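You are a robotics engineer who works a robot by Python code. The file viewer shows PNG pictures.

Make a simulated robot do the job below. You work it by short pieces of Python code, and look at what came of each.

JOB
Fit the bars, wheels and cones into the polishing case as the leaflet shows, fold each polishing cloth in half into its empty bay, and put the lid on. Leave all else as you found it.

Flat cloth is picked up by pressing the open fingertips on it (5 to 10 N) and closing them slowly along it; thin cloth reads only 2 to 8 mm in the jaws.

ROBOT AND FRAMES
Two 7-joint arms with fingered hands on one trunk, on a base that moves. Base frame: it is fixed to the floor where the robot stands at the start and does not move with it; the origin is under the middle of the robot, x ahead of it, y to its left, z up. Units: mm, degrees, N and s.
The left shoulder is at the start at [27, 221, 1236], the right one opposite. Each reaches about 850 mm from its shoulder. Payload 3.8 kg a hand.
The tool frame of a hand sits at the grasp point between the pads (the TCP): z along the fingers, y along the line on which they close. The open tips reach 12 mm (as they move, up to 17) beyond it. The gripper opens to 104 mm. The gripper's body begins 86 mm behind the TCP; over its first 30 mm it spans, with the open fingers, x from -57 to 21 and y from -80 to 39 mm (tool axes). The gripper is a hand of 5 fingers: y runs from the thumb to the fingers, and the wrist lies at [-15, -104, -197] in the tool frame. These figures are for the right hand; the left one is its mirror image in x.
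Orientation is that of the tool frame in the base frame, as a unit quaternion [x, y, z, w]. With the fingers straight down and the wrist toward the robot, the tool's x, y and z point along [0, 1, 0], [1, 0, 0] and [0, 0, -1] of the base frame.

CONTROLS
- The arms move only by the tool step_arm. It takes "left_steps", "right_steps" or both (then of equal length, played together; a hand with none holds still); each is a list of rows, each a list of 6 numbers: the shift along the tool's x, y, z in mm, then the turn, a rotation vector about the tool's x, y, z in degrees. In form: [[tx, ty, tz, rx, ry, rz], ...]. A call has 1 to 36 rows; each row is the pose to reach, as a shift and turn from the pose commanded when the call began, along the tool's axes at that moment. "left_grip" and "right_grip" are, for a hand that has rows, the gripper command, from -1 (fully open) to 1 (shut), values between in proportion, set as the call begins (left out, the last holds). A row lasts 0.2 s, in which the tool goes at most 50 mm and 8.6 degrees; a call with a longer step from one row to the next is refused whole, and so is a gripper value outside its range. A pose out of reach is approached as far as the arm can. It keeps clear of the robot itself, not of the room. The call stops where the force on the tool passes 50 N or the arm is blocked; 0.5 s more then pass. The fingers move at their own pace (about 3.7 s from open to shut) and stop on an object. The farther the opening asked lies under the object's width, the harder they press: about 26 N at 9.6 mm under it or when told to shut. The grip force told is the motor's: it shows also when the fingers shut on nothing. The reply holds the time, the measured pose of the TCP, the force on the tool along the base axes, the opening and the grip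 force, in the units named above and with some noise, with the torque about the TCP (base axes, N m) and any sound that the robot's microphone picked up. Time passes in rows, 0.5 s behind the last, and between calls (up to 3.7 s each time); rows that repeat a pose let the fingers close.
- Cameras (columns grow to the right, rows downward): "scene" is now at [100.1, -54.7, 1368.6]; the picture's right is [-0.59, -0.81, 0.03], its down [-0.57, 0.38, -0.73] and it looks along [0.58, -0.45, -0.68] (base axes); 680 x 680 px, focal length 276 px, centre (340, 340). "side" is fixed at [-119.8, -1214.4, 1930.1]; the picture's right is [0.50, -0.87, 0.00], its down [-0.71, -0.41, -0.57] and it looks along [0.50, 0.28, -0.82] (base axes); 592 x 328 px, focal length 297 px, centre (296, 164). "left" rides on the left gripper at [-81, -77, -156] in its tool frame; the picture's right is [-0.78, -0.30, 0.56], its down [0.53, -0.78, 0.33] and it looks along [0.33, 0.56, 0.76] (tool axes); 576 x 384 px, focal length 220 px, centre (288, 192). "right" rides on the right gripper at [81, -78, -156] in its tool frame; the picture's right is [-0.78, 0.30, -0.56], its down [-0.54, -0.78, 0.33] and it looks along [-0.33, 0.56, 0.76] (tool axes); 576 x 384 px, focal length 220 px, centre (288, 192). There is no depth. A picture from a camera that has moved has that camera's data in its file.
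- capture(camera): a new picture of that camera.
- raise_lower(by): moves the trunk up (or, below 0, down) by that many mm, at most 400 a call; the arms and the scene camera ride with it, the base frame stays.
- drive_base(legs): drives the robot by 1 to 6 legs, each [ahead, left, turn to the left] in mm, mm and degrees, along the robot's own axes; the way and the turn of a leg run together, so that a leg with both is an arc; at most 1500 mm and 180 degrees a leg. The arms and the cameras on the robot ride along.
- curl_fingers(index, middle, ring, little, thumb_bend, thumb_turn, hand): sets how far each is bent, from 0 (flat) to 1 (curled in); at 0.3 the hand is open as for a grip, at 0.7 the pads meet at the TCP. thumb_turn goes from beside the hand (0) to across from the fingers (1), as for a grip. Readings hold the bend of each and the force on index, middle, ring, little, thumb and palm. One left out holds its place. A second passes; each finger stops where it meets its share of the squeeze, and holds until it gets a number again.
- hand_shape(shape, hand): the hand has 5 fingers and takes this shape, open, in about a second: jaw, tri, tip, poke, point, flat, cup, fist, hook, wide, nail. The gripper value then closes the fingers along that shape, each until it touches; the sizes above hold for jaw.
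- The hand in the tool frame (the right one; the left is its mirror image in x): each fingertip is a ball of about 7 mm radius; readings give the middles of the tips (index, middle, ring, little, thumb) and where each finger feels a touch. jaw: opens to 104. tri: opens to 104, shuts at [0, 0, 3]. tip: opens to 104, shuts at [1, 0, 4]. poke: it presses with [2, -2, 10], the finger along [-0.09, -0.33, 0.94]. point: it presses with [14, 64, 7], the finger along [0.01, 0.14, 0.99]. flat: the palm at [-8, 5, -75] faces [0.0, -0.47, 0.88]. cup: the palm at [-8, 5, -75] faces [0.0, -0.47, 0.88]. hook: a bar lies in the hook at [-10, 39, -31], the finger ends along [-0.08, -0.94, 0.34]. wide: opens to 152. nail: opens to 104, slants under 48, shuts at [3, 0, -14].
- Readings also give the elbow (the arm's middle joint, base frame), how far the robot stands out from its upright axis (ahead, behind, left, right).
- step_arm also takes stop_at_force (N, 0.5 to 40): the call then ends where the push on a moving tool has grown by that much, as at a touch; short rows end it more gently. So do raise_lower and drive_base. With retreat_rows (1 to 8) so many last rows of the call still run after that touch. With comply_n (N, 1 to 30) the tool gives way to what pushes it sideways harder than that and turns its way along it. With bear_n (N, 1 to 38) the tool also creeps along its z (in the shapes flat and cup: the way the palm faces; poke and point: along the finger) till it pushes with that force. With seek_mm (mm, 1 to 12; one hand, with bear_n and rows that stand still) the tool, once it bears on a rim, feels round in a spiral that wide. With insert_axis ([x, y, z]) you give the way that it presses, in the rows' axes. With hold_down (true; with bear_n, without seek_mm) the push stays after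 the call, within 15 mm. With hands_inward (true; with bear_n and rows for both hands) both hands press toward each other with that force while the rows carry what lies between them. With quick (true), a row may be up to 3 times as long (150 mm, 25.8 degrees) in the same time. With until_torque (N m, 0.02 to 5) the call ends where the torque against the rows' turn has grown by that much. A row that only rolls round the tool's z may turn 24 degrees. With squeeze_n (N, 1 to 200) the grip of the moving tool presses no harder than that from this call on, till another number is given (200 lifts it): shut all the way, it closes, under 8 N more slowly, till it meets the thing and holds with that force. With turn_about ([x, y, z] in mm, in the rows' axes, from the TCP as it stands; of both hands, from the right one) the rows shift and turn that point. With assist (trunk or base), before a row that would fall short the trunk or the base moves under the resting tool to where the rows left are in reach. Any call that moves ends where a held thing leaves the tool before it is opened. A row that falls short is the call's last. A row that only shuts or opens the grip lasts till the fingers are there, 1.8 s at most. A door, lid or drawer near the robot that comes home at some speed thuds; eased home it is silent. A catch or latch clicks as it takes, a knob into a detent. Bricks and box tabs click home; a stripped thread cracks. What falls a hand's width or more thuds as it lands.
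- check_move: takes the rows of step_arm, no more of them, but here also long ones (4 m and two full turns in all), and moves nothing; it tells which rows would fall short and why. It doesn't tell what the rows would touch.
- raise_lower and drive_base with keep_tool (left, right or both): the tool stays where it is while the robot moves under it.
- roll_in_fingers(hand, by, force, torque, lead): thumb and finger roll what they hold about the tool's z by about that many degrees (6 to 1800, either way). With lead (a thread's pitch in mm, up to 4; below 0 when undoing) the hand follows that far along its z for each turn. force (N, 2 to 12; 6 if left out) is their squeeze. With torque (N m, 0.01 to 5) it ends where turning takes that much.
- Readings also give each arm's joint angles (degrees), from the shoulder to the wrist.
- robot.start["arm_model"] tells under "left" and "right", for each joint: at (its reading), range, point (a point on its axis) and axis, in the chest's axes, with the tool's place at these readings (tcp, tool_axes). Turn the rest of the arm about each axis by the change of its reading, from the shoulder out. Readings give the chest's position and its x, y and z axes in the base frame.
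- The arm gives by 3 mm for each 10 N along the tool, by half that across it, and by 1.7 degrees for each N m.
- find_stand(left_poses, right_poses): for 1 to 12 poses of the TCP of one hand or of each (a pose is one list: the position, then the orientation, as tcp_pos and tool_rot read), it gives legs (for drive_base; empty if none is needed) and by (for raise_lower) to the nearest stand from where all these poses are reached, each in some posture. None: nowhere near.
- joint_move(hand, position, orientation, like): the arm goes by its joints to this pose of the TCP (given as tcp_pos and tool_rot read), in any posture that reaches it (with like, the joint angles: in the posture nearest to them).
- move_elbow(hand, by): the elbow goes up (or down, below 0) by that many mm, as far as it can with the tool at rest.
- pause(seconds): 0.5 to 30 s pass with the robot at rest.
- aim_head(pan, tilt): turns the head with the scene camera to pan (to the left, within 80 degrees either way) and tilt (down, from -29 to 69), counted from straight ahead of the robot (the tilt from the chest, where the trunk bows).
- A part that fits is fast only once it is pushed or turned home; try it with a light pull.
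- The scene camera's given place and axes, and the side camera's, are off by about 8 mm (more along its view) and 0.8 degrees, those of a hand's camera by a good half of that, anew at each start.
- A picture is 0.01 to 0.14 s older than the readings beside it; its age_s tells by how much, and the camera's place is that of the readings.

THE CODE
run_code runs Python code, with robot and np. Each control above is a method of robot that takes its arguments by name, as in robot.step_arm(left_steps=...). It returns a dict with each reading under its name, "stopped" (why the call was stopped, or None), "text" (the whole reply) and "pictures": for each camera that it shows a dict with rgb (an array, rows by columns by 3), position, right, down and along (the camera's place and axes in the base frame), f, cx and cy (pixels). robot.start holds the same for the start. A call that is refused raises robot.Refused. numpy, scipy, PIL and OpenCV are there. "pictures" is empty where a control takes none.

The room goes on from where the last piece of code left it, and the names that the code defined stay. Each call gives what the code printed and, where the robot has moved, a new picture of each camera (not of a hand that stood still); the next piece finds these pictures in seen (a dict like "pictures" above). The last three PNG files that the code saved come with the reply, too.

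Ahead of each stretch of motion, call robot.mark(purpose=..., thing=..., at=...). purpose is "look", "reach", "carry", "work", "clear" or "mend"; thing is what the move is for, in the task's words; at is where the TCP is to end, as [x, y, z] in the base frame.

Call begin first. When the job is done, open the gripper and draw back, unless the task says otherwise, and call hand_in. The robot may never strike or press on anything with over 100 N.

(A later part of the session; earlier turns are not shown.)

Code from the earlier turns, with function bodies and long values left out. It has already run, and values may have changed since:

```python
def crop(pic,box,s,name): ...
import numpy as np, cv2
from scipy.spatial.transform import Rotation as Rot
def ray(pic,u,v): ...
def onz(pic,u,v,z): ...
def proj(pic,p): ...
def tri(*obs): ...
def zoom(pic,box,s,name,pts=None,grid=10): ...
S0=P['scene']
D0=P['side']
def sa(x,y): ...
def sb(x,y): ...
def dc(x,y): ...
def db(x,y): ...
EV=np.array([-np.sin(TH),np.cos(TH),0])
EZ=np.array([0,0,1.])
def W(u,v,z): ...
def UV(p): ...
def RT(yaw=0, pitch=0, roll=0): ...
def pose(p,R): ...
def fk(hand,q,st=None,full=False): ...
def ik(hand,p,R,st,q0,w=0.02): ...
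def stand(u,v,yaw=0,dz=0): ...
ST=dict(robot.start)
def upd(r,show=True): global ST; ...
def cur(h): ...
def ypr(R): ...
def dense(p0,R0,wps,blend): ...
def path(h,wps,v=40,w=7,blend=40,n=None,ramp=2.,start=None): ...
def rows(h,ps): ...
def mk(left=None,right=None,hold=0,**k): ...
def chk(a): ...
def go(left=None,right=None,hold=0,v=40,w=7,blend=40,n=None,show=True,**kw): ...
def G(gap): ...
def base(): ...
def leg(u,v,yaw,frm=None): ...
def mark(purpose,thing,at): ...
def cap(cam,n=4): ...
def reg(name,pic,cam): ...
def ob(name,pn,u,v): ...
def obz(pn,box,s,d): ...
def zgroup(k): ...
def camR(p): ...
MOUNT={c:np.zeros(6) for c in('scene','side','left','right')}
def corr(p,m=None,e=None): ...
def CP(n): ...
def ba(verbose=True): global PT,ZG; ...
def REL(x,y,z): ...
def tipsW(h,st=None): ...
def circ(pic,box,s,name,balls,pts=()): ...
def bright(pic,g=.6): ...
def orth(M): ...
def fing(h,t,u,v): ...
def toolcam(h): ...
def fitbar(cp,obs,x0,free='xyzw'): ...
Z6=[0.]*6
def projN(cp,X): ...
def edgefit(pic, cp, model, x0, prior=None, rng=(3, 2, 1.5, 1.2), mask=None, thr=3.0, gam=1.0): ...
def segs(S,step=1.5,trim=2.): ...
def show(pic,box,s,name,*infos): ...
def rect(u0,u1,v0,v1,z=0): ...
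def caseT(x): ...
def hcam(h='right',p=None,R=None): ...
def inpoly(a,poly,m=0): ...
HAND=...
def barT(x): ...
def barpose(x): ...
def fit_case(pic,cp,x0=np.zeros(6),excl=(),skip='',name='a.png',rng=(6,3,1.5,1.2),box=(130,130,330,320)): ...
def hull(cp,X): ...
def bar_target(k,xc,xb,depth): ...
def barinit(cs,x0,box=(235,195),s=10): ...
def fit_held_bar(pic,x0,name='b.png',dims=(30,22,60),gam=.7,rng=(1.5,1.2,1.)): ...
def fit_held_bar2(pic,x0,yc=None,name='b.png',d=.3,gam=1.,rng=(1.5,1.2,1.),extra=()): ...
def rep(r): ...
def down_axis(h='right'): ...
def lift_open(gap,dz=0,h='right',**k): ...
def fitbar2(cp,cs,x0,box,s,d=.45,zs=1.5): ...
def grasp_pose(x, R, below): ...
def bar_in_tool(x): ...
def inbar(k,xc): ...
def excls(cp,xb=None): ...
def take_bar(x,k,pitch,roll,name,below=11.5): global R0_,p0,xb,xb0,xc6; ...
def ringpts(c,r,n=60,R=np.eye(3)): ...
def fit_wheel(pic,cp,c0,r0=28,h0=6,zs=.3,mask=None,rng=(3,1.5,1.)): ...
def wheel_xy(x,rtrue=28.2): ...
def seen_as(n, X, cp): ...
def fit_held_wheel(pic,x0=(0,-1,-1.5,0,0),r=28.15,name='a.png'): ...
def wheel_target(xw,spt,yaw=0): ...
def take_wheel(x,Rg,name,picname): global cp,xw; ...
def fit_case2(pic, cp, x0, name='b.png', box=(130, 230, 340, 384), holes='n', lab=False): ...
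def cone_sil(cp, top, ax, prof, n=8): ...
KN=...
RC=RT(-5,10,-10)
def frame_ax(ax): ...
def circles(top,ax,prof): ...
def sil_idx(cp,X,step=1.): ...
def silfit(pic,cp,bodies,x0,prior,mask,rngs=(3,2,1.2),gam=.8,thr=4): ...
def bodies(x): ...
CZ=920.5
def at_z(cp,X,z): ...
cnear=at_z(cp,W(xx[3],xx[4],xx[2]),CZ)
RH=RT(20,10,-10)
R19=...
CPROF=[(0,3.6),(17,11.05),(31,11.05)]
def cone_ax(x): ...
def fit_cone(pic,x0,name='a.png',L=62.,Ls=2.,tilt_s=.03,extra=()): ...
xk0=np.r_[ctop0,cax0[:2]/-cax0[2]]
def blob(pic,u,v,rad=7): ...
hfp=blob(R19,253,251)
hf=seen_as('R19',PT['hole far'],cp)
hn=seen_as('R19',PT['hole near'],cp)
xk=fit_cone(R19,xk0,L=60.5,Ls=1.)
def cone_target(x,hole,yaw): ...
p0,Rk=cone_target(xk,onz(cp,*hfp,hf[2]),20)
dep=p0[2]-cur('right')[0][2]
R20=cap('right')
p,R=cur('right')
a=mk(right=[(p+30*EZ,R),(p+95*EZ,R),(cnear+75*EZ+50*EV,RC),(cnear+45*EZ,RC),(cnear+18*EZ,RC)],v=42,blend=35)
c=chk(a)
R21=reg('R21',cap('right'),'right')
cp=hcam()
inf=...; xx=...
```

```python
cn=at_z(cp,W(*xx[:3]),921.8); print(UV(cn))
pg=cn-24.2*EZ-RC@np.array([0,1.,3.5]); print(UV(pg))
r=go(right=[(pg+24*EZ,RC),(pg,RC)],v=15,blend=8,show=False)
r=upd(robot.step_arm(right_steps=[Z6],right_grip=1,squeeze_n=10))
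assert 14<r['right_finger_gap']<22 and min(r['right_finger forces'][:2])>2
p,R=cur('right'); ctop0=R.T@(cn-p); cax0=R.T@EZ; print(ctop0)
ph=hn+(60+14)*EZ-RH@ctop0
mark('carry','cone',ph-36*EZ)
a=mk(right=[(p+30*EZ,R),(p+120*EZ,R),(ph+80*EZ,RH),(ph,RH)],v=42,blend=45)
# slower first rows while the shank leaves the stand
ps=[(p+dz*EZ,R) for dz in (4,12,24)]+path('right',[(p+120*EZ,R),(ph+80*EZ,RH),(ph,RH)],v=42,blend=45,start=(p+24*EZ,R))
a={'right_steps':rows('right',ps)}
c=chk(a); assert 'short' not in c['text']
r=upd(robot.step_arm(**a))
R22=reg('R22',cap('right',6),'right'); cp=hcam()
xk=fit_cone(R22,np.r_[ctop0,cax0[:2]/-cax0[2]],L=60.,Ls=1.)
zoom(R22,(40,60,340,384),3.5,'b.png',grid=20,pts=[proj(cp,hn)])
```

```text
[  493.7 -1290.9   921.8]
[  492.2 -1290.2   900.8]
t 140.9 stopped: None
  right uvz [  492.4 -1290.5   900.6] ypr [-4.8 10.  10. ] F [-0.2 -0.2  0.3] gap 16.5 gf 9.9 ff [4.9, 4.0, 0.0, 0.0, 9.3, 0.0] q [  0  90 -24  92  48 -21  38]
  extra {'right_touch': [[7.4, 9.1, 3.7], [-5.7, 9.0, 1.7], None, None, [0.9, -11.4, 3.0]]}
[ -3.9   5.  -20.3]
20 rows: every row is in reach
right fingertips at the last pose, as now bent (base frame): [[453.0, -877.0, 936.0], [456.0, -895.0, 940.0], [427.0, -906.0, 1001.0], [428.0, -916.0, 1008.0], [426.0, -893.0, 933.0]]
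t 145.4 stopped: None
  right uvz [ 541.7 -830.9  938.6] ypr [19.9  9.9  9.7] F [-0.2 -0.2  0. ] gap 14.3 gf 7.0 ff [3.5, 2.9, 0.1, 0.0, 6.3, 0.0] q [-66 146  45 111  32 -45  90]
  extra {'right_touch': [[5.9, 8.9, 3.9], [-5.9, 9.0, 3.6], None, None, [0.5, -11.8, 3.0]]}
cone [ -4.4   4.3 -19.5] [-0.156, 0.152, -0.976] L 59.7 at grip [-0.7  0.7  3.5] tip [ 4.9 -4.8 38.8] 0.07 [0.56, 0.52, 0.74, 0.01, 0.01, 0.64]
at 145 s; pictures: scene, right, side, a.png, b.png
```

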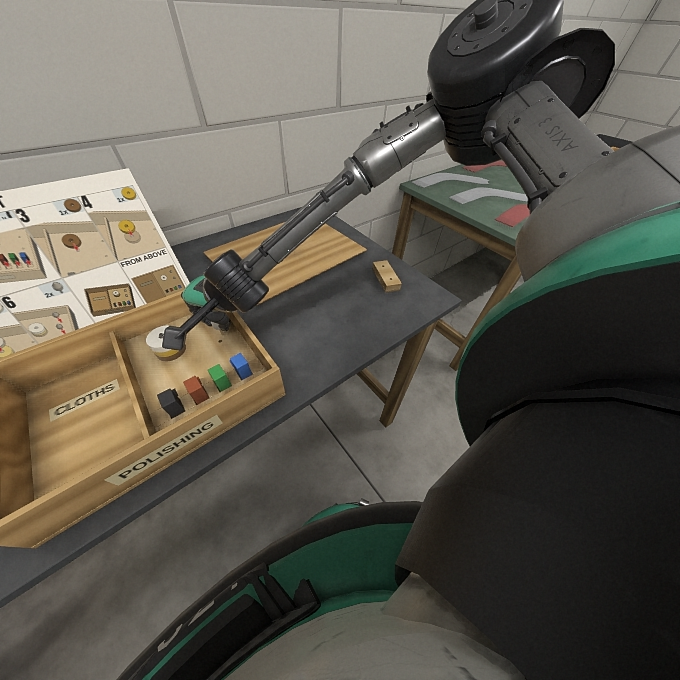

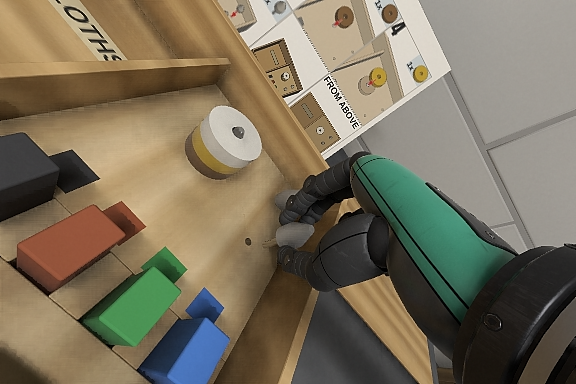

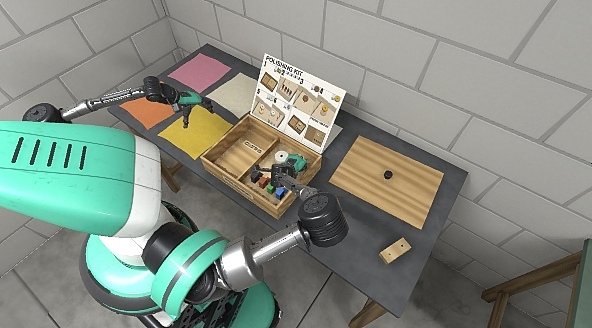

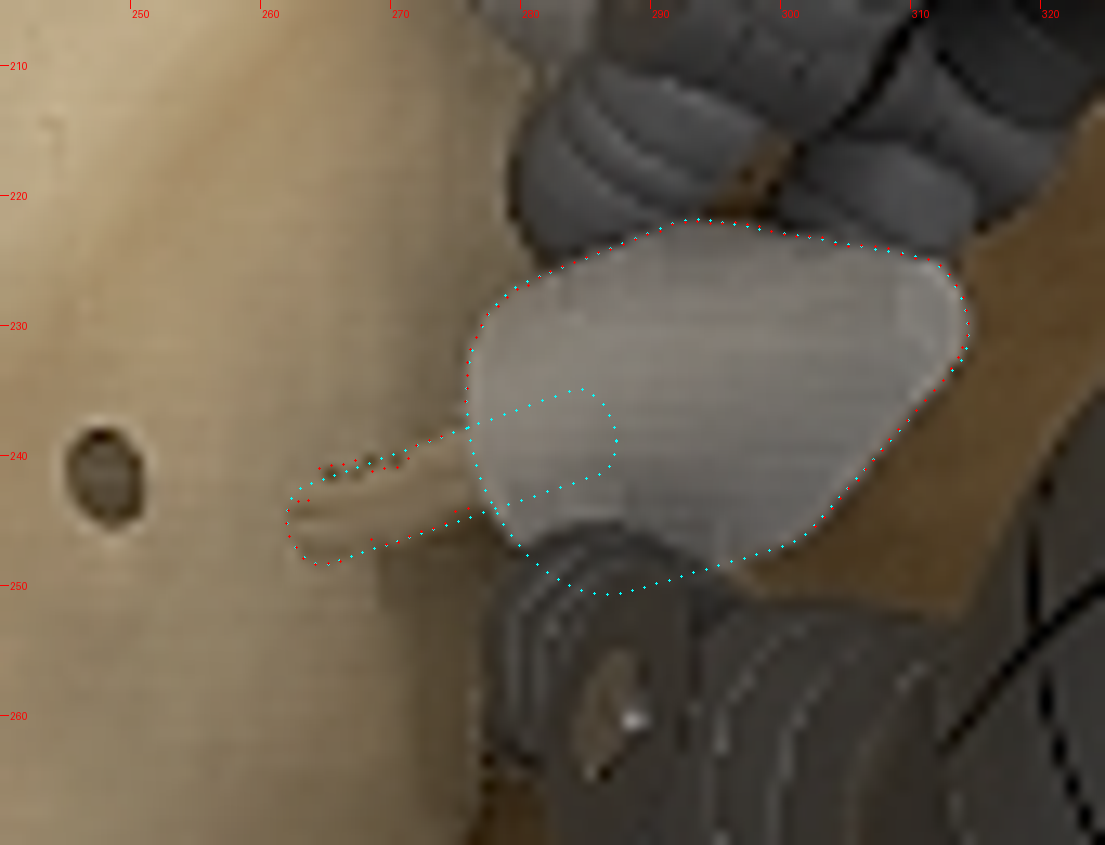

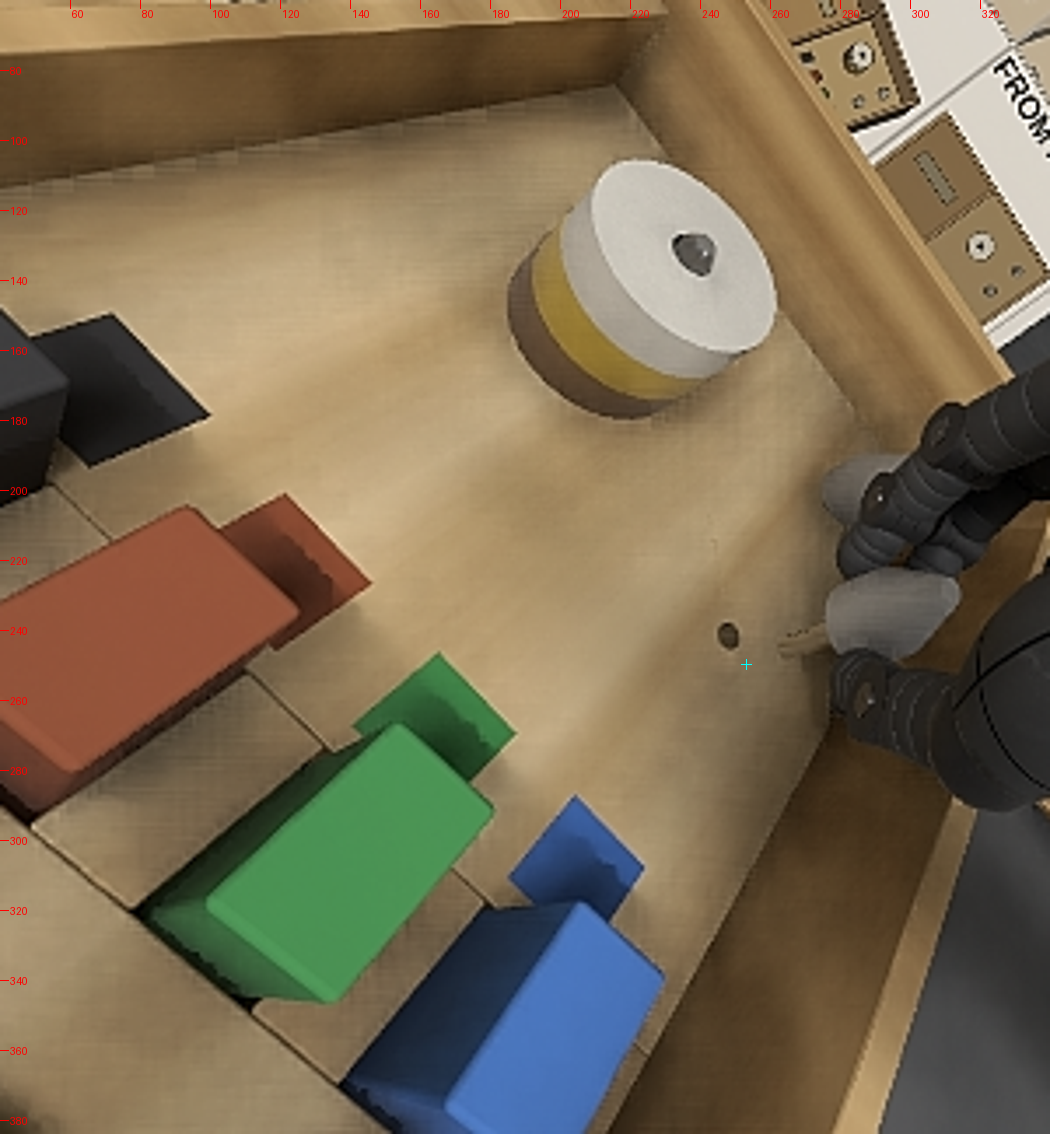

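```python
hnp=blob(R22,248,241.5); ob('hole near','R22',*hnp)
obz('R22',(40,60),3.5,{'pK fl':(112,313),'pK fr':(211,414),'pK nr':(90,467),'pR fl':(286,493),'pR fr':(372,582),'pG fl':(439,652),'pG fr':(516,734),'pB fl':(575,794),'pB fr':(645,868),'pB nl':(509,877)})
M_old={k:v.copy() for k,v in MOUNT.items()}
ba()
cp=hcam()
hn2=seen_as('R22',PT['hole near'],cp); print(UV(hn2),UV(onz(cp,*hnp,hn2[2])))
xk=fit_cone(R22,xk[:5],L=60.,Ls=1.)
p0,Rk=cone_target(xk,onz(cp,*hnp,hn2[2]),20); print(UV(p0),ypr(Rk),UV(cur('right')[0]))
chk(mk(right=[(p0+6*EZ,Rk),(p0-23*EZ,Rk)],v=3.5,blend=3))
print(ST['right_joint angles'],UV(ST['right_elbow']))
```

```text
scene [ 2.2  4.6 12.9] [0.19, 0.03, 0.03]
side [-1.3 -2.3  1.2] [-0.3, 0.19, 0.05]
left [ 2.7 -2.2 -3.2] [-0.79, 0.07, 0.06]
right [-4.6 -3.  -0.2] [-0.05, 0.2, 0.74]
S0 rms 0.25 [0.2 0.2 0.1] [0.02, 0.02, 0.04] []
D0 rms 0.39 [0. 0. 0.] [-0.0, 0.0, -0.0] [('lid nr', [-1.9, -0.3])]
L0 rms 0.23 [ 0.6 -1.6 -1.1] [-0.18, 0.31, 0.08] []
R0 rms 0.51 [-3.7 -1.3 -0.2] [-0.14, 0.24, -0.45] []
S1 rms 0.26 [-0.2 -0.1 -0.3] [0.01, -0.02, -0.02] []
L1 rms 0.17 [ 1.4 -6.  -0.3] [0.09, 0.29, -0.02] []
R1 rms 0.23 [-1.6 -1.9  0.3] [-0.29, 0.41, -0.52] []
R2 rms 0.14 [-0.4  1.3  0.1] [0.01, 0.04, 0.02] []
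R3 rms 0.17 [-0.   0.4  3.3] [0.13, -0.3, -0.13] []
R5 rms 0.19 [0.8 1.  1.4] [0.04, -0.08, 0.07] []
R7 rms 0.26 [-0.2  1.4 -0.6] [-0.0, -0.31, 0.14] []
R9 rms 0.15 [ 1.   1.4 -1.1] [-0.06, -0.07, 0.15] []
R11 rms 0.11 [ 0.9  1.2 -1.2] [0.15, -0.02, 0.06] []
R12 rms 0.16 [-0.3  1.4  1.6] [0.04, -0.13, 0.2] []
S2 rms 0.19 [-0.1 -0.1  0.1] [-0.04, 0.0, -0.02] []
R17 rms 0.10 [ 0.6  1.  -1.4] [0.12, 0.07, 0.06] []
R19 rms 0.06 [0.1 1.4 1.3] [0.05, -0.07, 0.29] []
R22 rms 0.16 [ 1.2 -6.9 -1.3] [-0.12, -0.05, -0.38] []
{'bartop': np.float64(912.8), 'bay': np.float64(862.8), 'insert': np.float64(886.4), 'lid': np.float64(862.2), 'rim': np.float64(944.3), 'stand': np.float64(874.8), 'table': np.float64(852.9), 'wheel': np.float64(866.2)}
[ 541.6 -820.6  886.9] [ 541.4 -820.5  886.9]
cone [ -4.3   4.2 -19.5] [-0.153, 0.149, -0.977] L 59.9 at grip [-0.7  0.7  3.5] tip [ 4.9 -4.7 39. ] 0.08 [0.52, 0.49, 0.71, 0.01, 0.01, 0.59]
[ 539.6 -819.6  926.4] [19.9  9.   9.2] [ 541.7 -830.9  938.6]
14 rows: right hand would fall short: row 3, 4, 5, 6, 7, 8, 9, 10, 11, 12, 13, 14 (row 3: joint 1, 2 at its end (1 is at the shoulder); short by 4.0 mm and 0.0 degrees; another posture of the arm reaches the last pose; with assist the robot looks for a place from which the rows are in reach)
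right fingertips at the last pose, as now bent (base frame): [[452.0, -866.0, 901.0], [456.0, -883.0, 904.0], [429.0, -894.0, 972.0], [429.0, -905.0, 978.0], [425.0, -882.0, 898.0]]
[-66.5, 146.2, 45.0, 110.9, 32.1, -45.3, 90.5] [  282.8 -1096.4  1308. ]
at 145 s; pictures: scene, side, a.png
```

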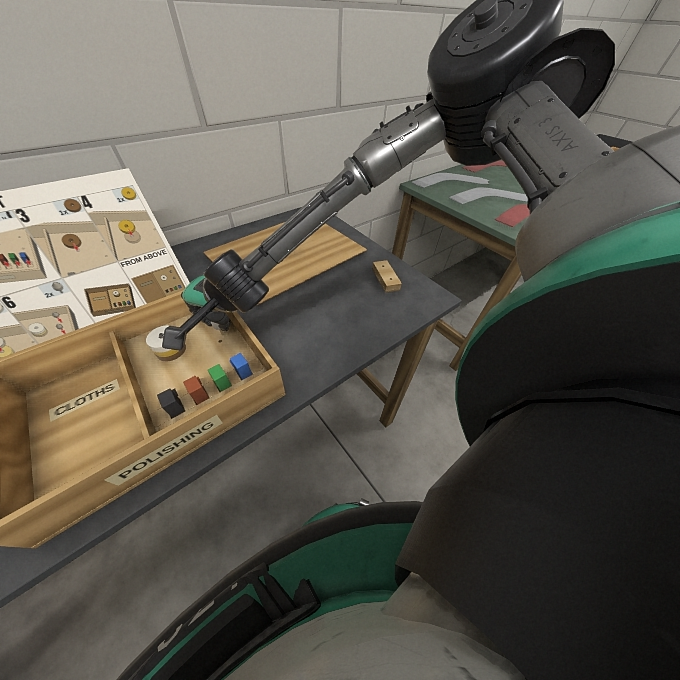

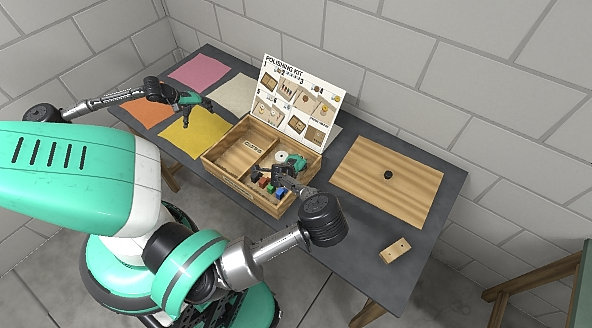

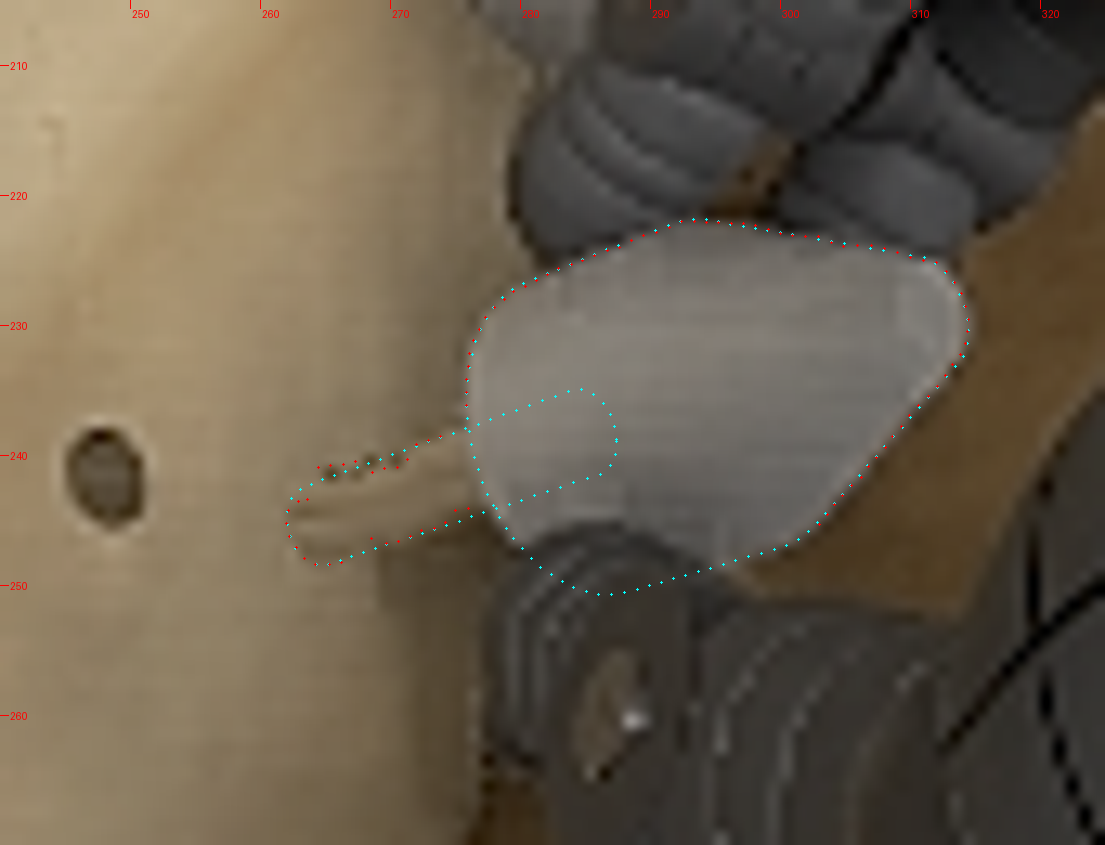

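```python
hole=onz(cp,*hnp,hn2[2])
for yw in (26,30,34,38,42):
    p0,Rk=cone_target(xk,hole,yw)
    c=robot.check_move(**mk(right=[(p0+9*EZ,Rk),(p0-22*EZ,Rk)],v=3.5,blend=3)); print(yw,c['text'].split('\n')[0][:200])
    q,e,a_=ik('right',p0-22*EZ,Rk,ST,ST['right_joint angles']); print('   ',q,e,{k:np.round(UV(Rk@np.array(c_,float))).astype(int).tolist() for k,(c_,rr) in KN.items() if k in('thumb','little','mPIP','ring')})
```

```text
26 right hand would fall short: row 7, 8, 9, 10, 11, 12, 13, 14 (row 7: joint 1, 2 at its end (1 is at the shoulder); short by 5.0 mm and 0.0 degrees; another posture of the arm reaches the last pose; wi
    [-63.  144.   36.7 111.9  21.5 -30.9  96.9] 28.783306203524287 {'mPIP': [30, 10, 39], 'ring': [23, -11, 40], 'little': [23, -28, 46], 'thumb': [-37, -13, 24]}
30 right hand would fall short: row 9, 10, 11, 12, 13, 14 (row 9: joint 1, 2 at its end (1 is at the shoulder); short by 5.0 mm and 0.0 degrees; another posture of the arm reaches the last pose; with ass
    [-63.  144.   36.1 111.1  19.6 -28.   95.6] 26.41966134561632 {'mPIP': [29, 12, 39], 'ring': [24, -10, 40], 'little': [25, -26, 46], 'thumb': [-36, -15, 24]}
34 right hand would fall short: row 11, 12, 13, 14 (row 11: joint 1, 2 at its end (1 is at the shoulder); short by 5.0 mm and 0.0 degrees; another posture of the arm reaches the last pose; with assist th
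    [-63.  144.   35.6 110.3  17.7 -25.1  94.4] 24.244376268613834 {'mPIP': [28, 14, 39], 'ring': [25, -8, 40], 'little': [27, -24, 46], 'thumb': [-35, -18, 24]}
38 right hand would fall short: row 12, 13, 14 (row 12: joint 1, 2 at its end (1 is at the shoulder); short by 4.0 mm and 0.0 degrees; another posture of the arm reaches the last pose; with assist the ro
    [-63.  144.   35.1 109.4  15.6 -21.9  93.4] 22.309920144446437 {'mPIP': [27, 16, 39], 'ring': [25, -6, 40], 'little': [29, -22, 46], 'thumb': [-34, -20, 24]}
42 every row is in reach
    [-63.  144.   34.6 108.4  13.2 -18.6  92.7] 20.676625338599237 {'mPIP': [26, 18, 39], 'ring': [26, -5, 40], 'little': [30, -20, 46], 'thumb': [-32, -23, 24]}
at 145 s; pictures: scene, side
```

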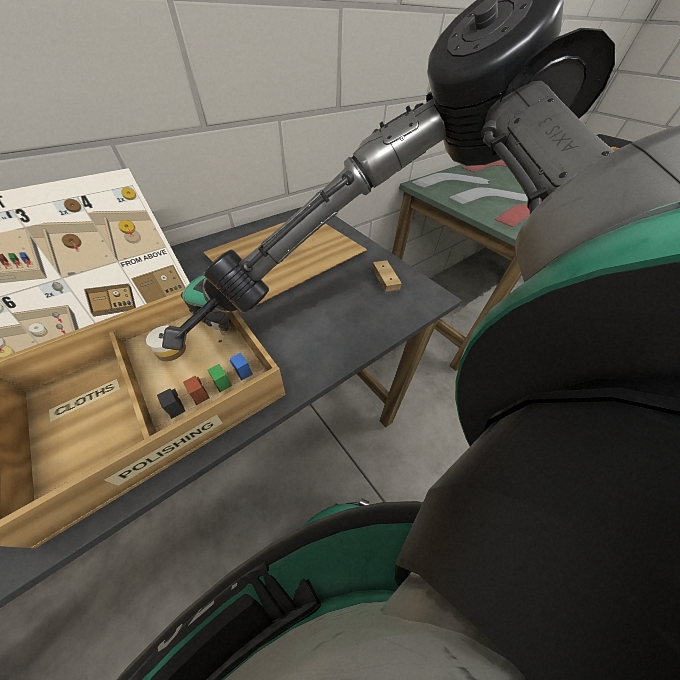

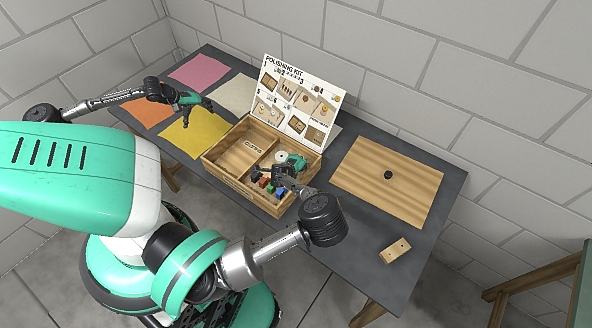

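```python
p,R=cur('right')
pa=p+W(0,-10,90); pb_=W(541,-831,1020)
qa,e,_=ik('right',pa,R,ST,ST['right_joint angles']); qb,e2,_=ik('right',pb_,RH,ST,[42,25,-45,108,18,-80,28]); print(qa,e,qb,e2)
for t in np.linspace(0,1,9):
    pp,RR,pts=fk('right',qa+(qb-qa)*t,ST,True); print(round(t,2),UV(pp),ypr(RR),UV(pts[3]))
chk(mk(right=[(p+50*EZ,R),(pa,R)],v=30))
```

```text
[-52.3 142.2  45.  115.7  48.7 -44.2  78.8] 0.002859170386919863 [ 42.   31.5 -39.7 115.2  22.1 -82.7  26.1] 0.0013259292623402778
0.0 [ 541.7 -840.9 1028.6] [19.9  9.9  9.7] [  250.2 -1114.4  1360.3]
0.12 [ 573.2 -995.5 1075.7] [ 8.2 14.9 18. ] [  189.9 -1170.9  1363.1]
0.25 [  557.4 -1119.8  1094.1] [-3.  17.4 20.9] [  131.1 -1213.4  1337.3]
0.38 [  524.2 -1194.6  1075.4] [-12.   16.5  19.8] [   86.5 -1238.7  1286.7]
0.5 [  500.2 -1210.7  1031.3] [-16.6  12.9  16.6] [   65.7 -1244.8  1220.7]
0.62 [  498.9 -1169.4   985.3] [-15.2   8.7  12.5] [   73.1 -1231.1  1152.2]
0.75 [  516.6 -1081.1   961.4] [-8.   6.   8.7] [  106.7 -1198.8  1094.7]
0.88 [ 537.2 -962.1  973.2] [4.2 6.6 7.1] [  158.8 -1150.   1059.3]
1.0 [ 541. -831. 1020.] [20. 10. 10.] [  217.4 -1088.5  1052. ]
6 rows: every row is in reach
right fingertips at the last pose, as now bent (base frame): [[451.0, -887.0, 1026.0], [455.0, -904.0, 1029.0], [427.0, -915.0, 1097.0], [427.0, -926.0, 1103.0], [424.0, -903.0, 1023.0]]
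at 145 s; pictures: scene, side
```

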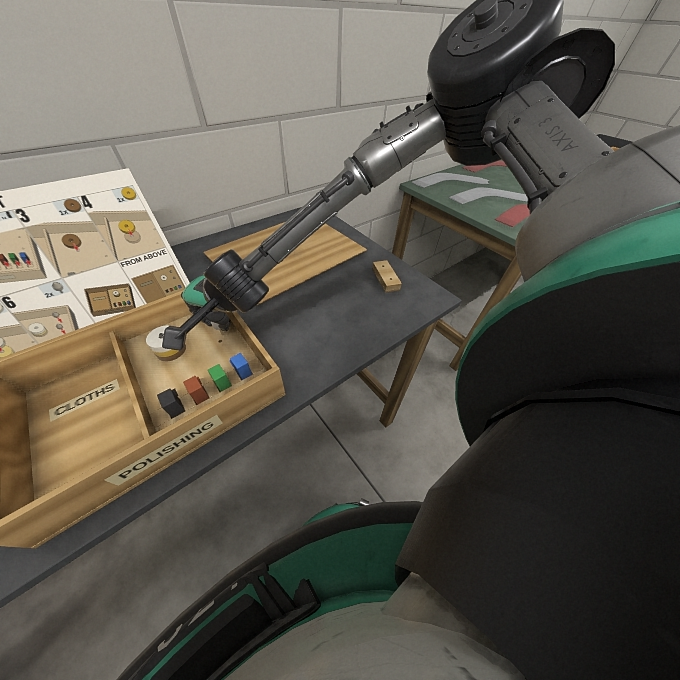

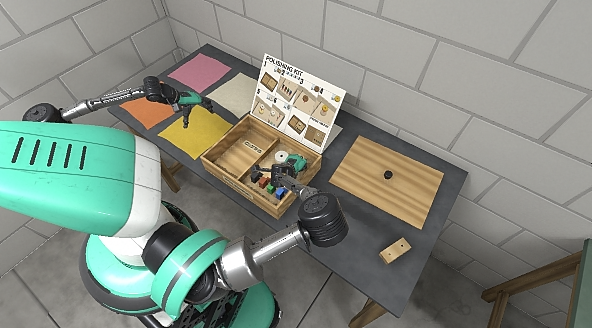

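```python
b=base()
st=dict(ST); st['chest position']=np.array(ST['chest position'])+100*EV
p0,Rk=cone_target(xk,hole,20)
print(ik('right',p0-23*EZ,Rk,st,ST['right_joint angles']))
mark('mend','cone',cur('right')[0])
r=upd(robot.drive_base(legs=[leg(b[0],b[1]+110,b[2])],keep_tool='right')); print(base())
R23=reg('R23',cap('right',6),'right'); cp=hcam()
zoom(R23,(40,60,340,384),3.5,'b.png',grid=20)
```

```text
(array([-63. , 138.3,  32.1, 110.4,  20.4, -34.3,  96.3]), np.float64(0.0038268311343195235), np.float64(0.002326226024594073))
t 148.9 stopped: None
  right uvz [ 541.6 -829.7  938.7] ypr [19.8 10.   9.8] F [ 0.2 -0.2 -0.1] gap 14.3 gf 9.7 ff [4.8, 3.3, 0.0, 0.1, 8.3, 0.0] q [-60 130  36 113  28 -35  82]
  extra {'right_touch': [[7.1, 9.0, 4.0], [-6.1, 8.8, 2.8], None, None, [1.6, -11.2, 3.3]]}
[   7.8 -622.6    0.5]
at 149 s; pictures: scene, left, side, b.png
```

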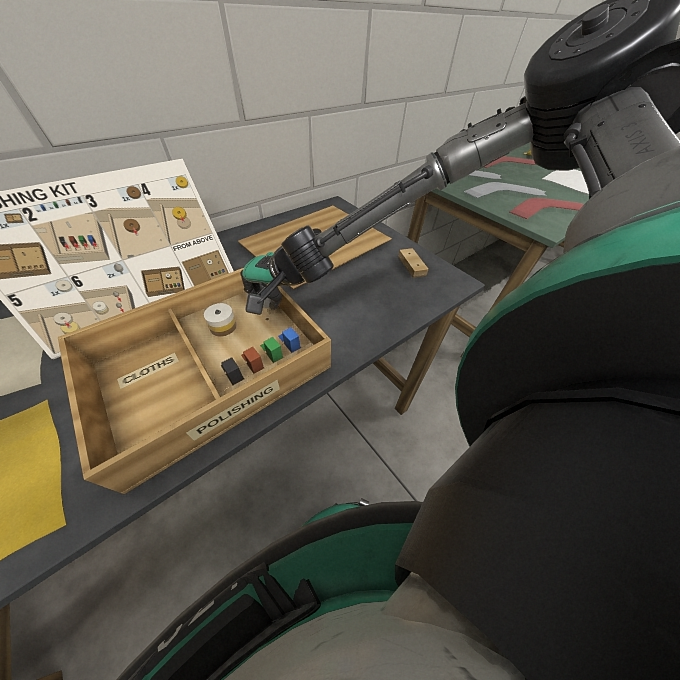

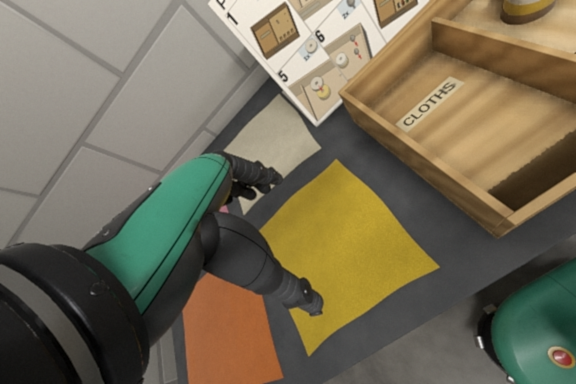

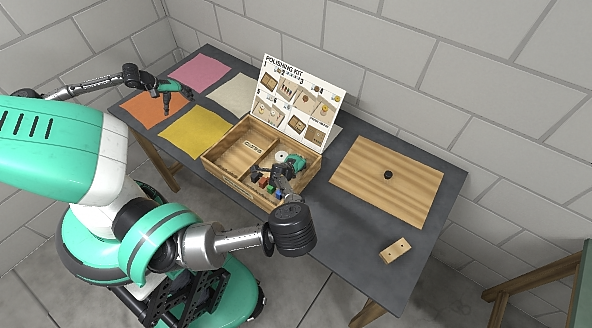

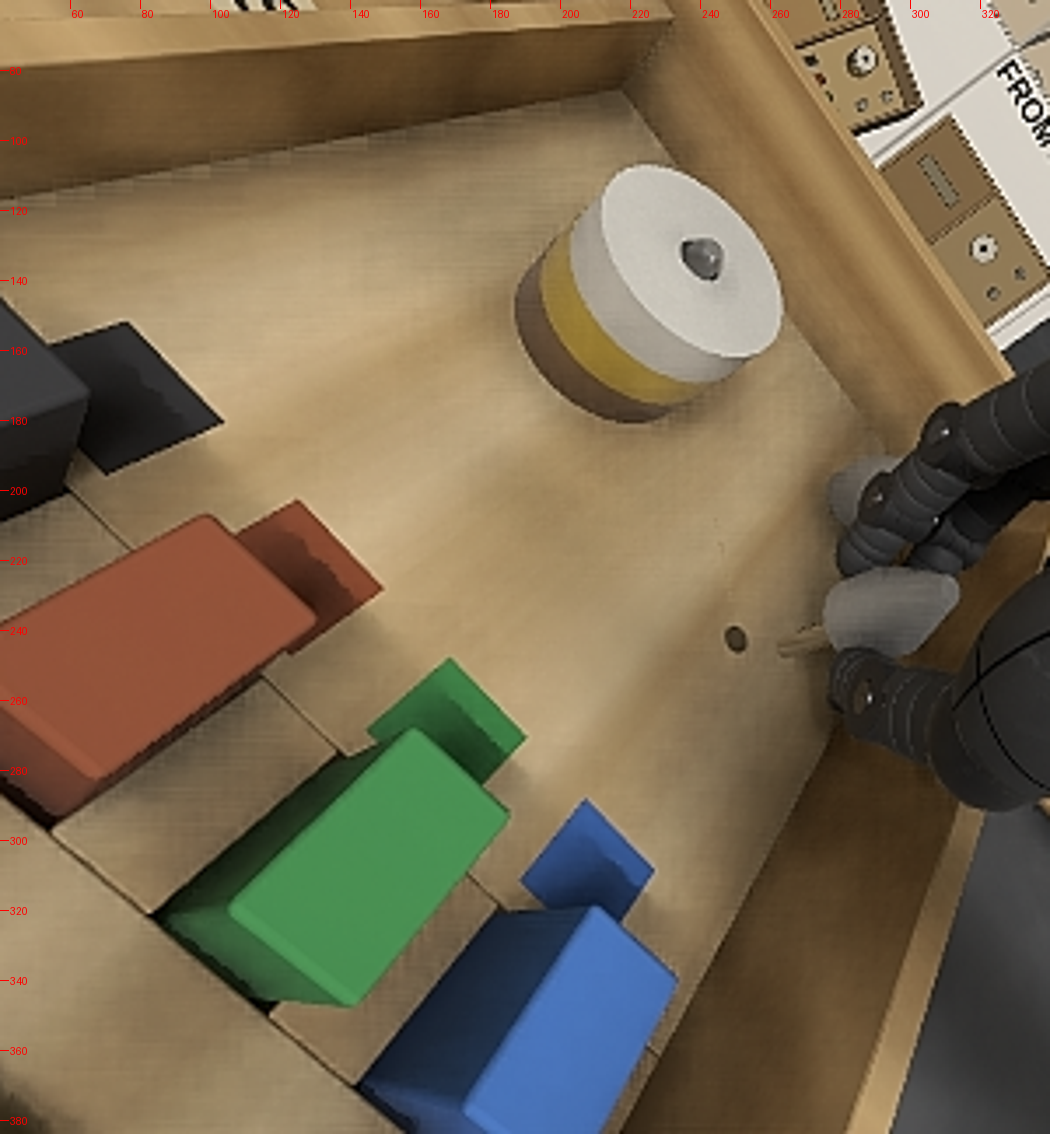

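```python
hnp=blob(R23,250,242.5); ob('hole near','R23',*hnp)
obz('R23',(40,60),3.5,{'pK fl':(129,321),'pK fr':(225,422),'pK nr':(106,475),'pR fl':(298,499),'pR fr':(383,589),'pG fl':(450,657),'pG fr':(527,738),'pB fl':(586,797),'pB fr':(655,871),'pB nl':(520,880)})
ba(False); cp=hcam()
hn2=seen_as('R23',PT['hole near'],cp); hole=onz(cp,*hnp,hn2[2]); print(UV(hn2),UV(hole))
xk=fit_cone(R23,xk[:5],L=60.,Ls=1.)
p0,Rk=cone_target(xk,hole,20); print(UV(p0),ypr(Rk),UV(cur('right')[0]))
a=mk(right=[(p0+7*EZ,Rk),(p0-22*EZ,Rk)],v=3.5,blend=3); c=chk(a)
if 'short' not in c['text']:
    mark('carry','cone',p0-22*EZ)
    r=upd(robot.step_arm(**a,stop_at_force=2.5))
    dep=p0[2]-cur('right')[0][2]; print('depth',dep)
    R24=cap('right'); zoom(bright(R24,.8),(240,205,325,270),13,'a.png')
```

```text
[ 542.5 -821.7  887.2] [ 542.5 -821.8  887.2]
cone [ -3.5   4.1 -20.2] [-0.15, 0.153, -0.977] L 59.7 at grip [0.2 0.3 3.5] tip [ 5.5 -5.1 38.2] 0.07 [0.54, 0.5, 0.72, 0.01, 0.01, 0.61]
[ 541.2 -821.6  926. ] [19.9  9.2  9.1] [ 541.6 -829.7  938.7]
13 rows: every row is in reach
right fingertips at the last pose, as now bent (base frame): [[453.0, -868.0, 901.0], [457.0, -886.0, 904.0], [431.0, -896.0, 972.0], [431.0, -908.0, 978.0], [427.0, -883.0, 899.0]]
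t 151.9 stopped: None
  right uvz [ 541.5 -821.8  904.7] ypr [19.7  9.   9.1] F [1.3 0.4 0.5] gap 15.1 gf 10.0 ff [5.9, 4.0, 0.1, 0.0, 8.0, 0.0] q [-65 133  36 110  22 -34  89]
  extra {'right_touch': [[7.2, 9.5, 3.4], [-6.3, 9.0, 3.5], None, None, [0.5, -11.4, 2.5]]}
depth 21.33858831367229
at 152 s; pictures: scene, right, side, a.png
```

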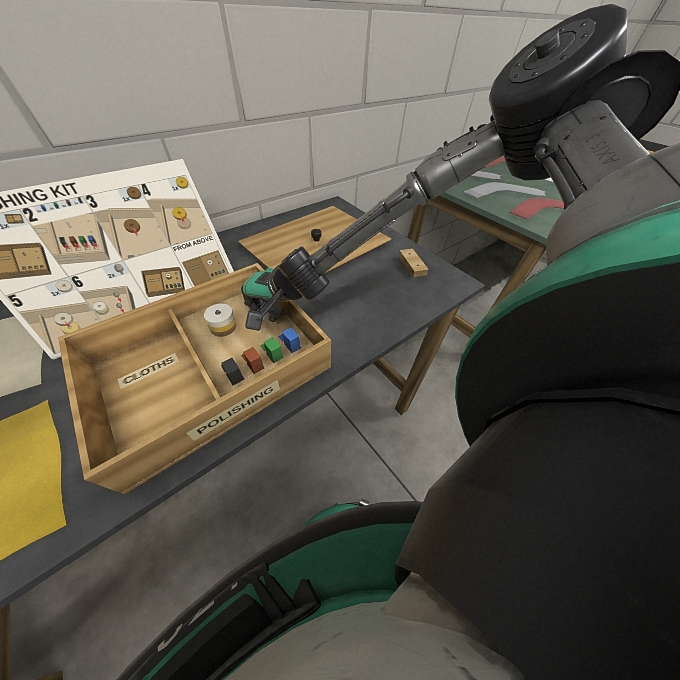

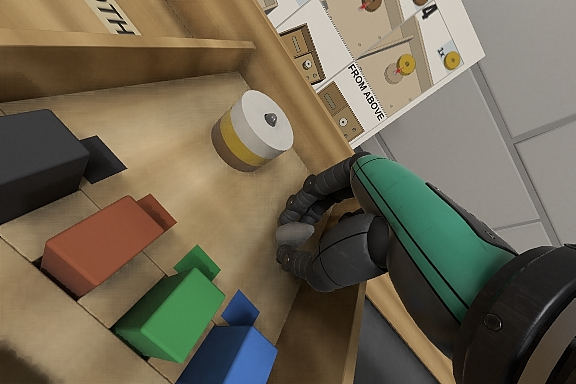

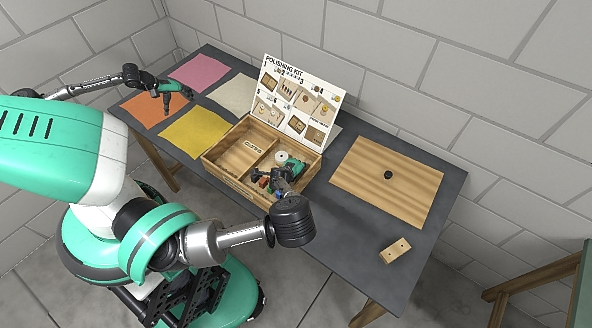

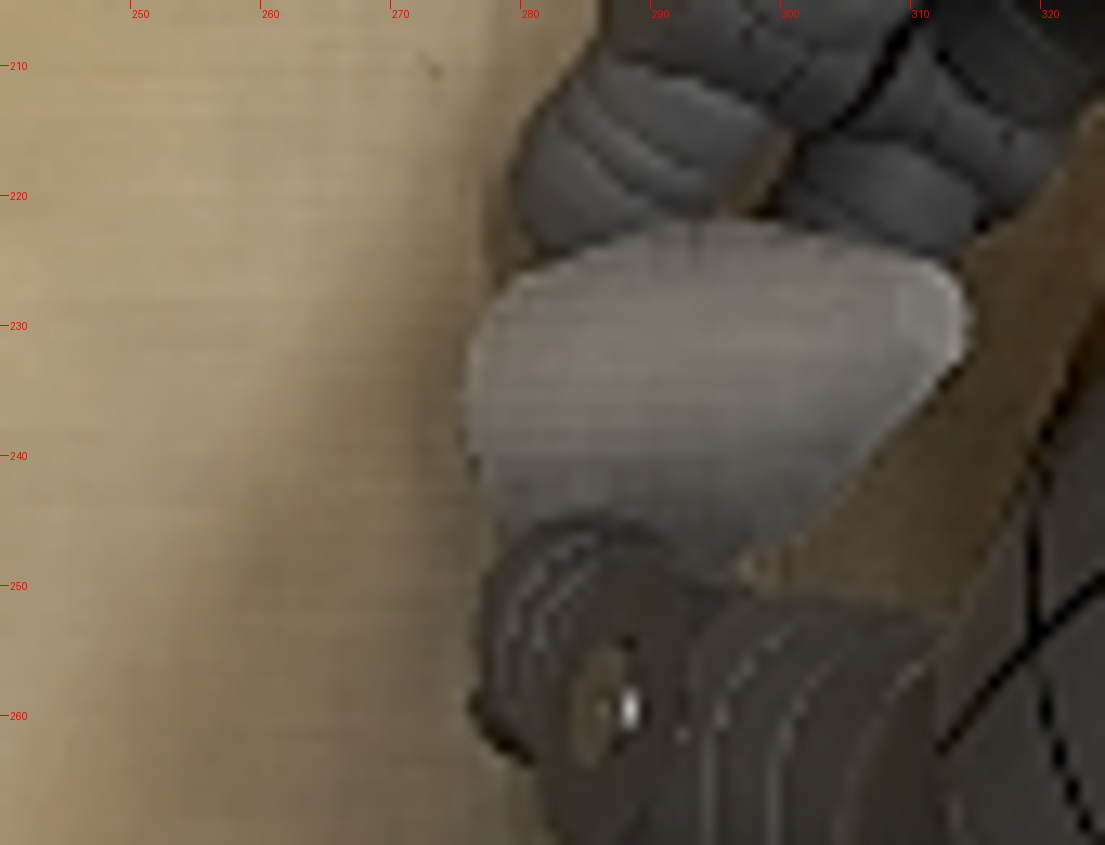

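```python
mark('clear','cone',W(541,-830,1010))
r=upd(robot.step_arm(right_steps=[Z6]*2,right_grip=G(29)))
p,R=cur('right')
a=mk(right=[(p+60*EZ,R),(p+W(-5,-25,110),R)],v=30,blend=25); c=chk(a); assert 'short' not in c['text']
r=upd(robot.step_arm(**a))
R25=reg('R25',cap('right',6),'right'); cp=hcam()
zoom(R25,(60,100,320,340),4.5,'b.png',grid=20)
```

```text
t 153.6 stopped: None
  right uvz [ 541.6 -821.7  904.4] ypr [19.7  9.   9.1] F [-0.  -0.1  0.2] gap 29.4 gf 0.2 ff [0.0, 0.1, 0.1, 0.1, 0.1, 0.0] q [-65 134  36 110  22 -34  89]
6 rows: every row is in reach
right fingertips at the last pose, as now bent (base frame): [[454.0, -890.0, 1012.0], [456.0, -907.0, 1015.0], [422.0, -923.0, 1072.0], [421.0, -934.0, 1079.0], [412.0, -909.0, 1008.0]]
t 155.1 stopped: None
  right uvz [ 535.7 -846.5 1014. ] ypr [19.8  9.   9.3] F [-0.2 -0.   0. ] gap 29.4 gf 0.1 ff [0.0, 0.1, 0.0, 0.0, 0.0, 0.0] q [-39 131  24 118  46 -29  73]
at 155 s; pictures: scene, right, side, b.png
```

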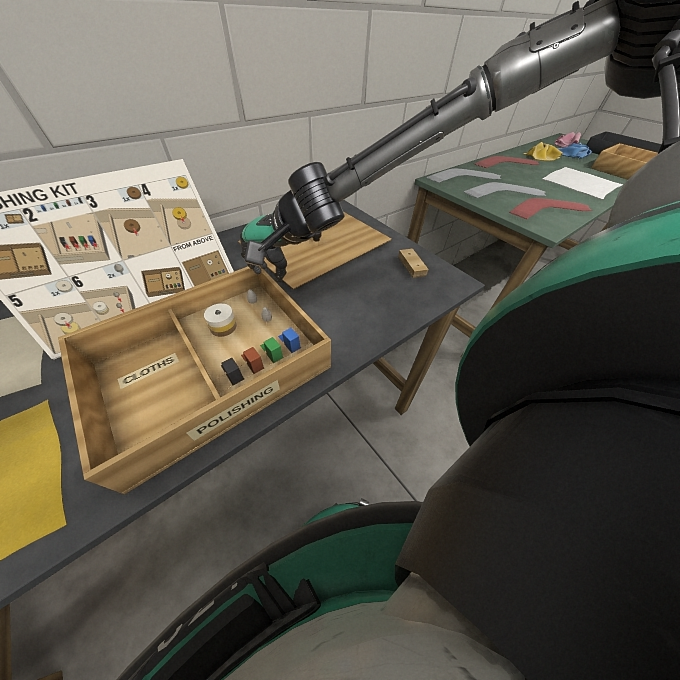

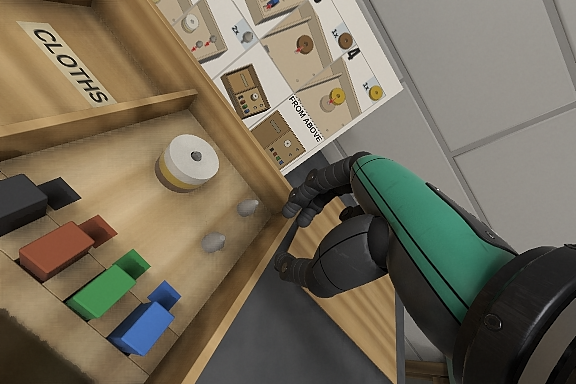

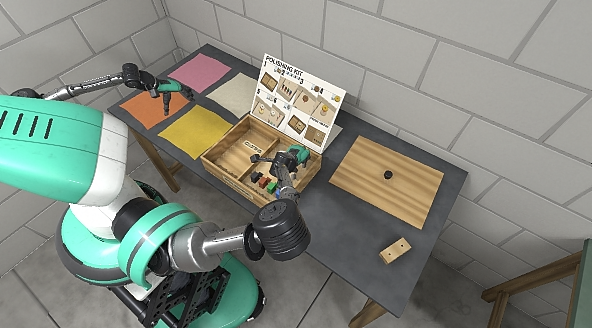

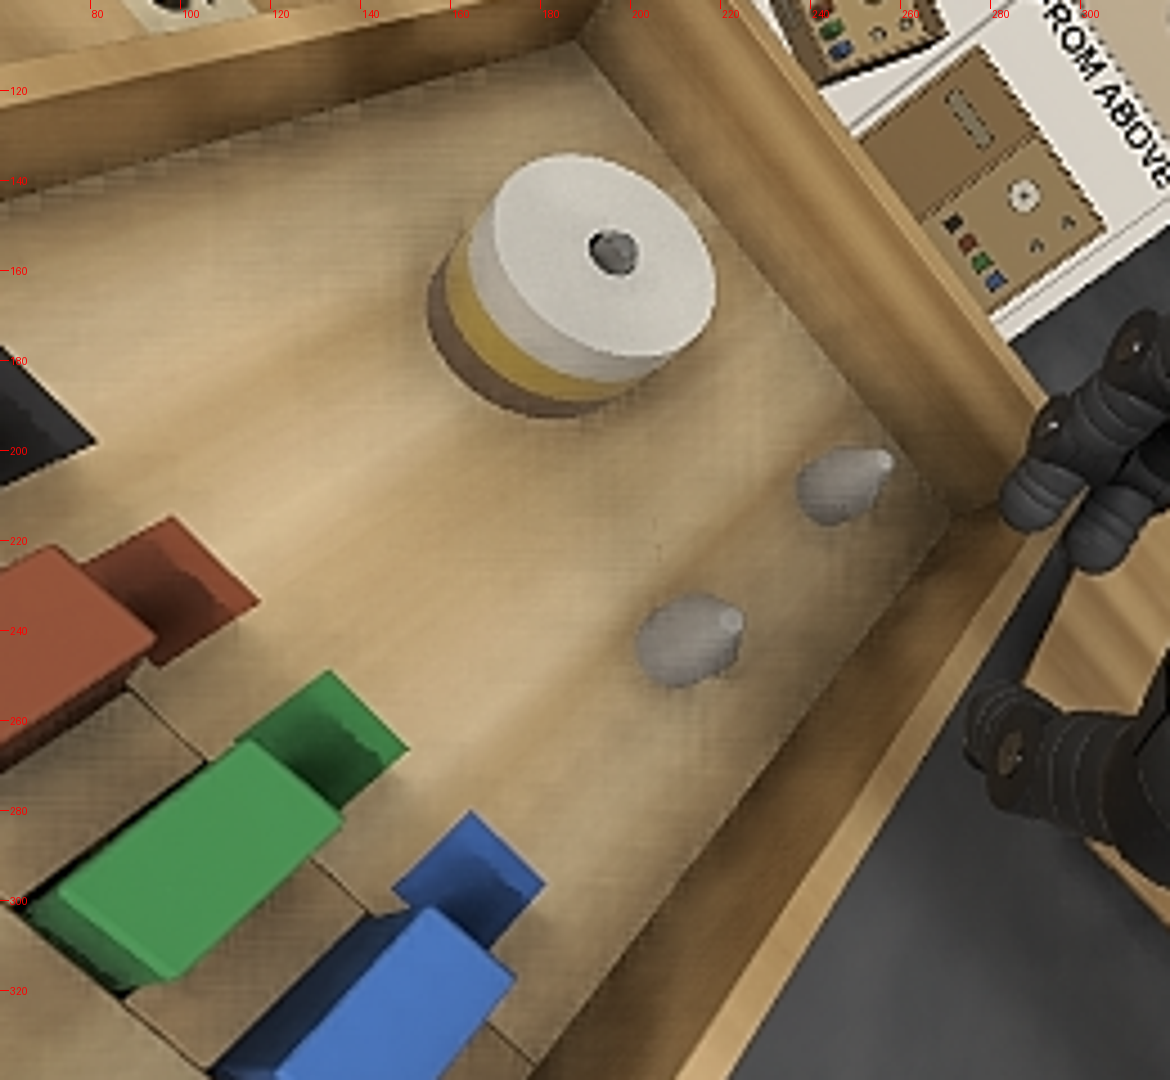

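```python
obz('R25',(60,100),4.5,{'pK fr':(97,440),'pR fl':(172,515),'pR fr':(260,602),'pG fl':(329,668),'pG fr':(410,748),'pB fl':(470,811),'pB fr':(546,884),'pB nl':(392,888)})
ba(False); c25=CP('R25')
for k,uv in (('hole far',(885,461)),('hole near',(731,622))):
    uv=np.array([60,100])+np.array(uv)/4.5
    hs=np.arange(25,50,.5); e=[np.linalg.norm(projN(c25,PT[k]+h*EZ)[0]-uv) for h in hs]; print(k,'top above insert',hs[np.argmin(e)],min(e))
zoom(S0,(0,250,300,680),2.6,'a.png',grid=20)
zoom(D0,(60,0,260,200),5,'b.png',grid=20)
print(ZG)
for k in PT:
    if k[:2] in('or','ye','pi','be') or k.startswith(('case','bay','leaf','table','lid','knob')): print(k,UV(PT[k]),end='; ')
```

```text
hole far top above insert 38.0 0.14801853261060346
hole near top above insert 32.0 0.7423978764028255
{'bartop': np.float64(913.007509435355), 'bay': np.float64(863.0477500569524), 'insert': np.float64(886.7031893394723), 'lid': np.float64(862.4483145462757), 'rim': np.float64(944.6703437195516), 'stand': np.float64(875.0003032396479), 'table': np.float64(853.0778352133287), 'wheel': np.float64(866.4604660092672)}
or nl [380.8 155.7 853.3]; or nr [363.6 -92.3 852.9]; or fr [ 615.6 -112.8  853.3]; or fl [630.6 136.  853. ]; ye nl [ 369.3 -155.   853.2]; ye nr [ 374.5 -404.8  853. ]; ye fl [ 620.9 -151.7  853.3]; ye fr [ 626.4 -402.2  853.5]; pi nl [677.2 143.6 853. ]; pi nr [ 686.4 -104.9  853. ]; pi fr [ 938.5 -100.2  853.1]; be nl [ 688.7 -144.7  853. ]; be nr [ 677.4 -396.1  852.5]; be fl [ 943.3 -162.4  853.2]; case top nl [ 367.8 -479.6  944.7]; case top nr [ 368.8 -880.7  944.2]; case top fr [ 667.4 -880.2  944.9]; case top fl [ 666.3 -481.3  944.8]; lid fr [  953.9 -1324.1   862.6]; lid nr [  655.  -1339.2   862.6]; leaf tl [ 881.5 -417.5 1118.2]; leaf tr [ 880.3 -839.4 1117. ];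 table nl [329.4 185.  853. ]; lid nl [ 626.4 -946.7  862.5]; lid fl [ 926.4 -925.5  862.2]; yellow [ 402.7 -959.7  866.4]; knob [  789.6 -1133.5   890.7]; table fr [ 1030.6 -1406.1   853. ]; leaf bl [ 731.  -419.3  855.6]; bay fl [ 657.  -488.7  863. ];
at 155 s; pictures: a.png, b.png
```

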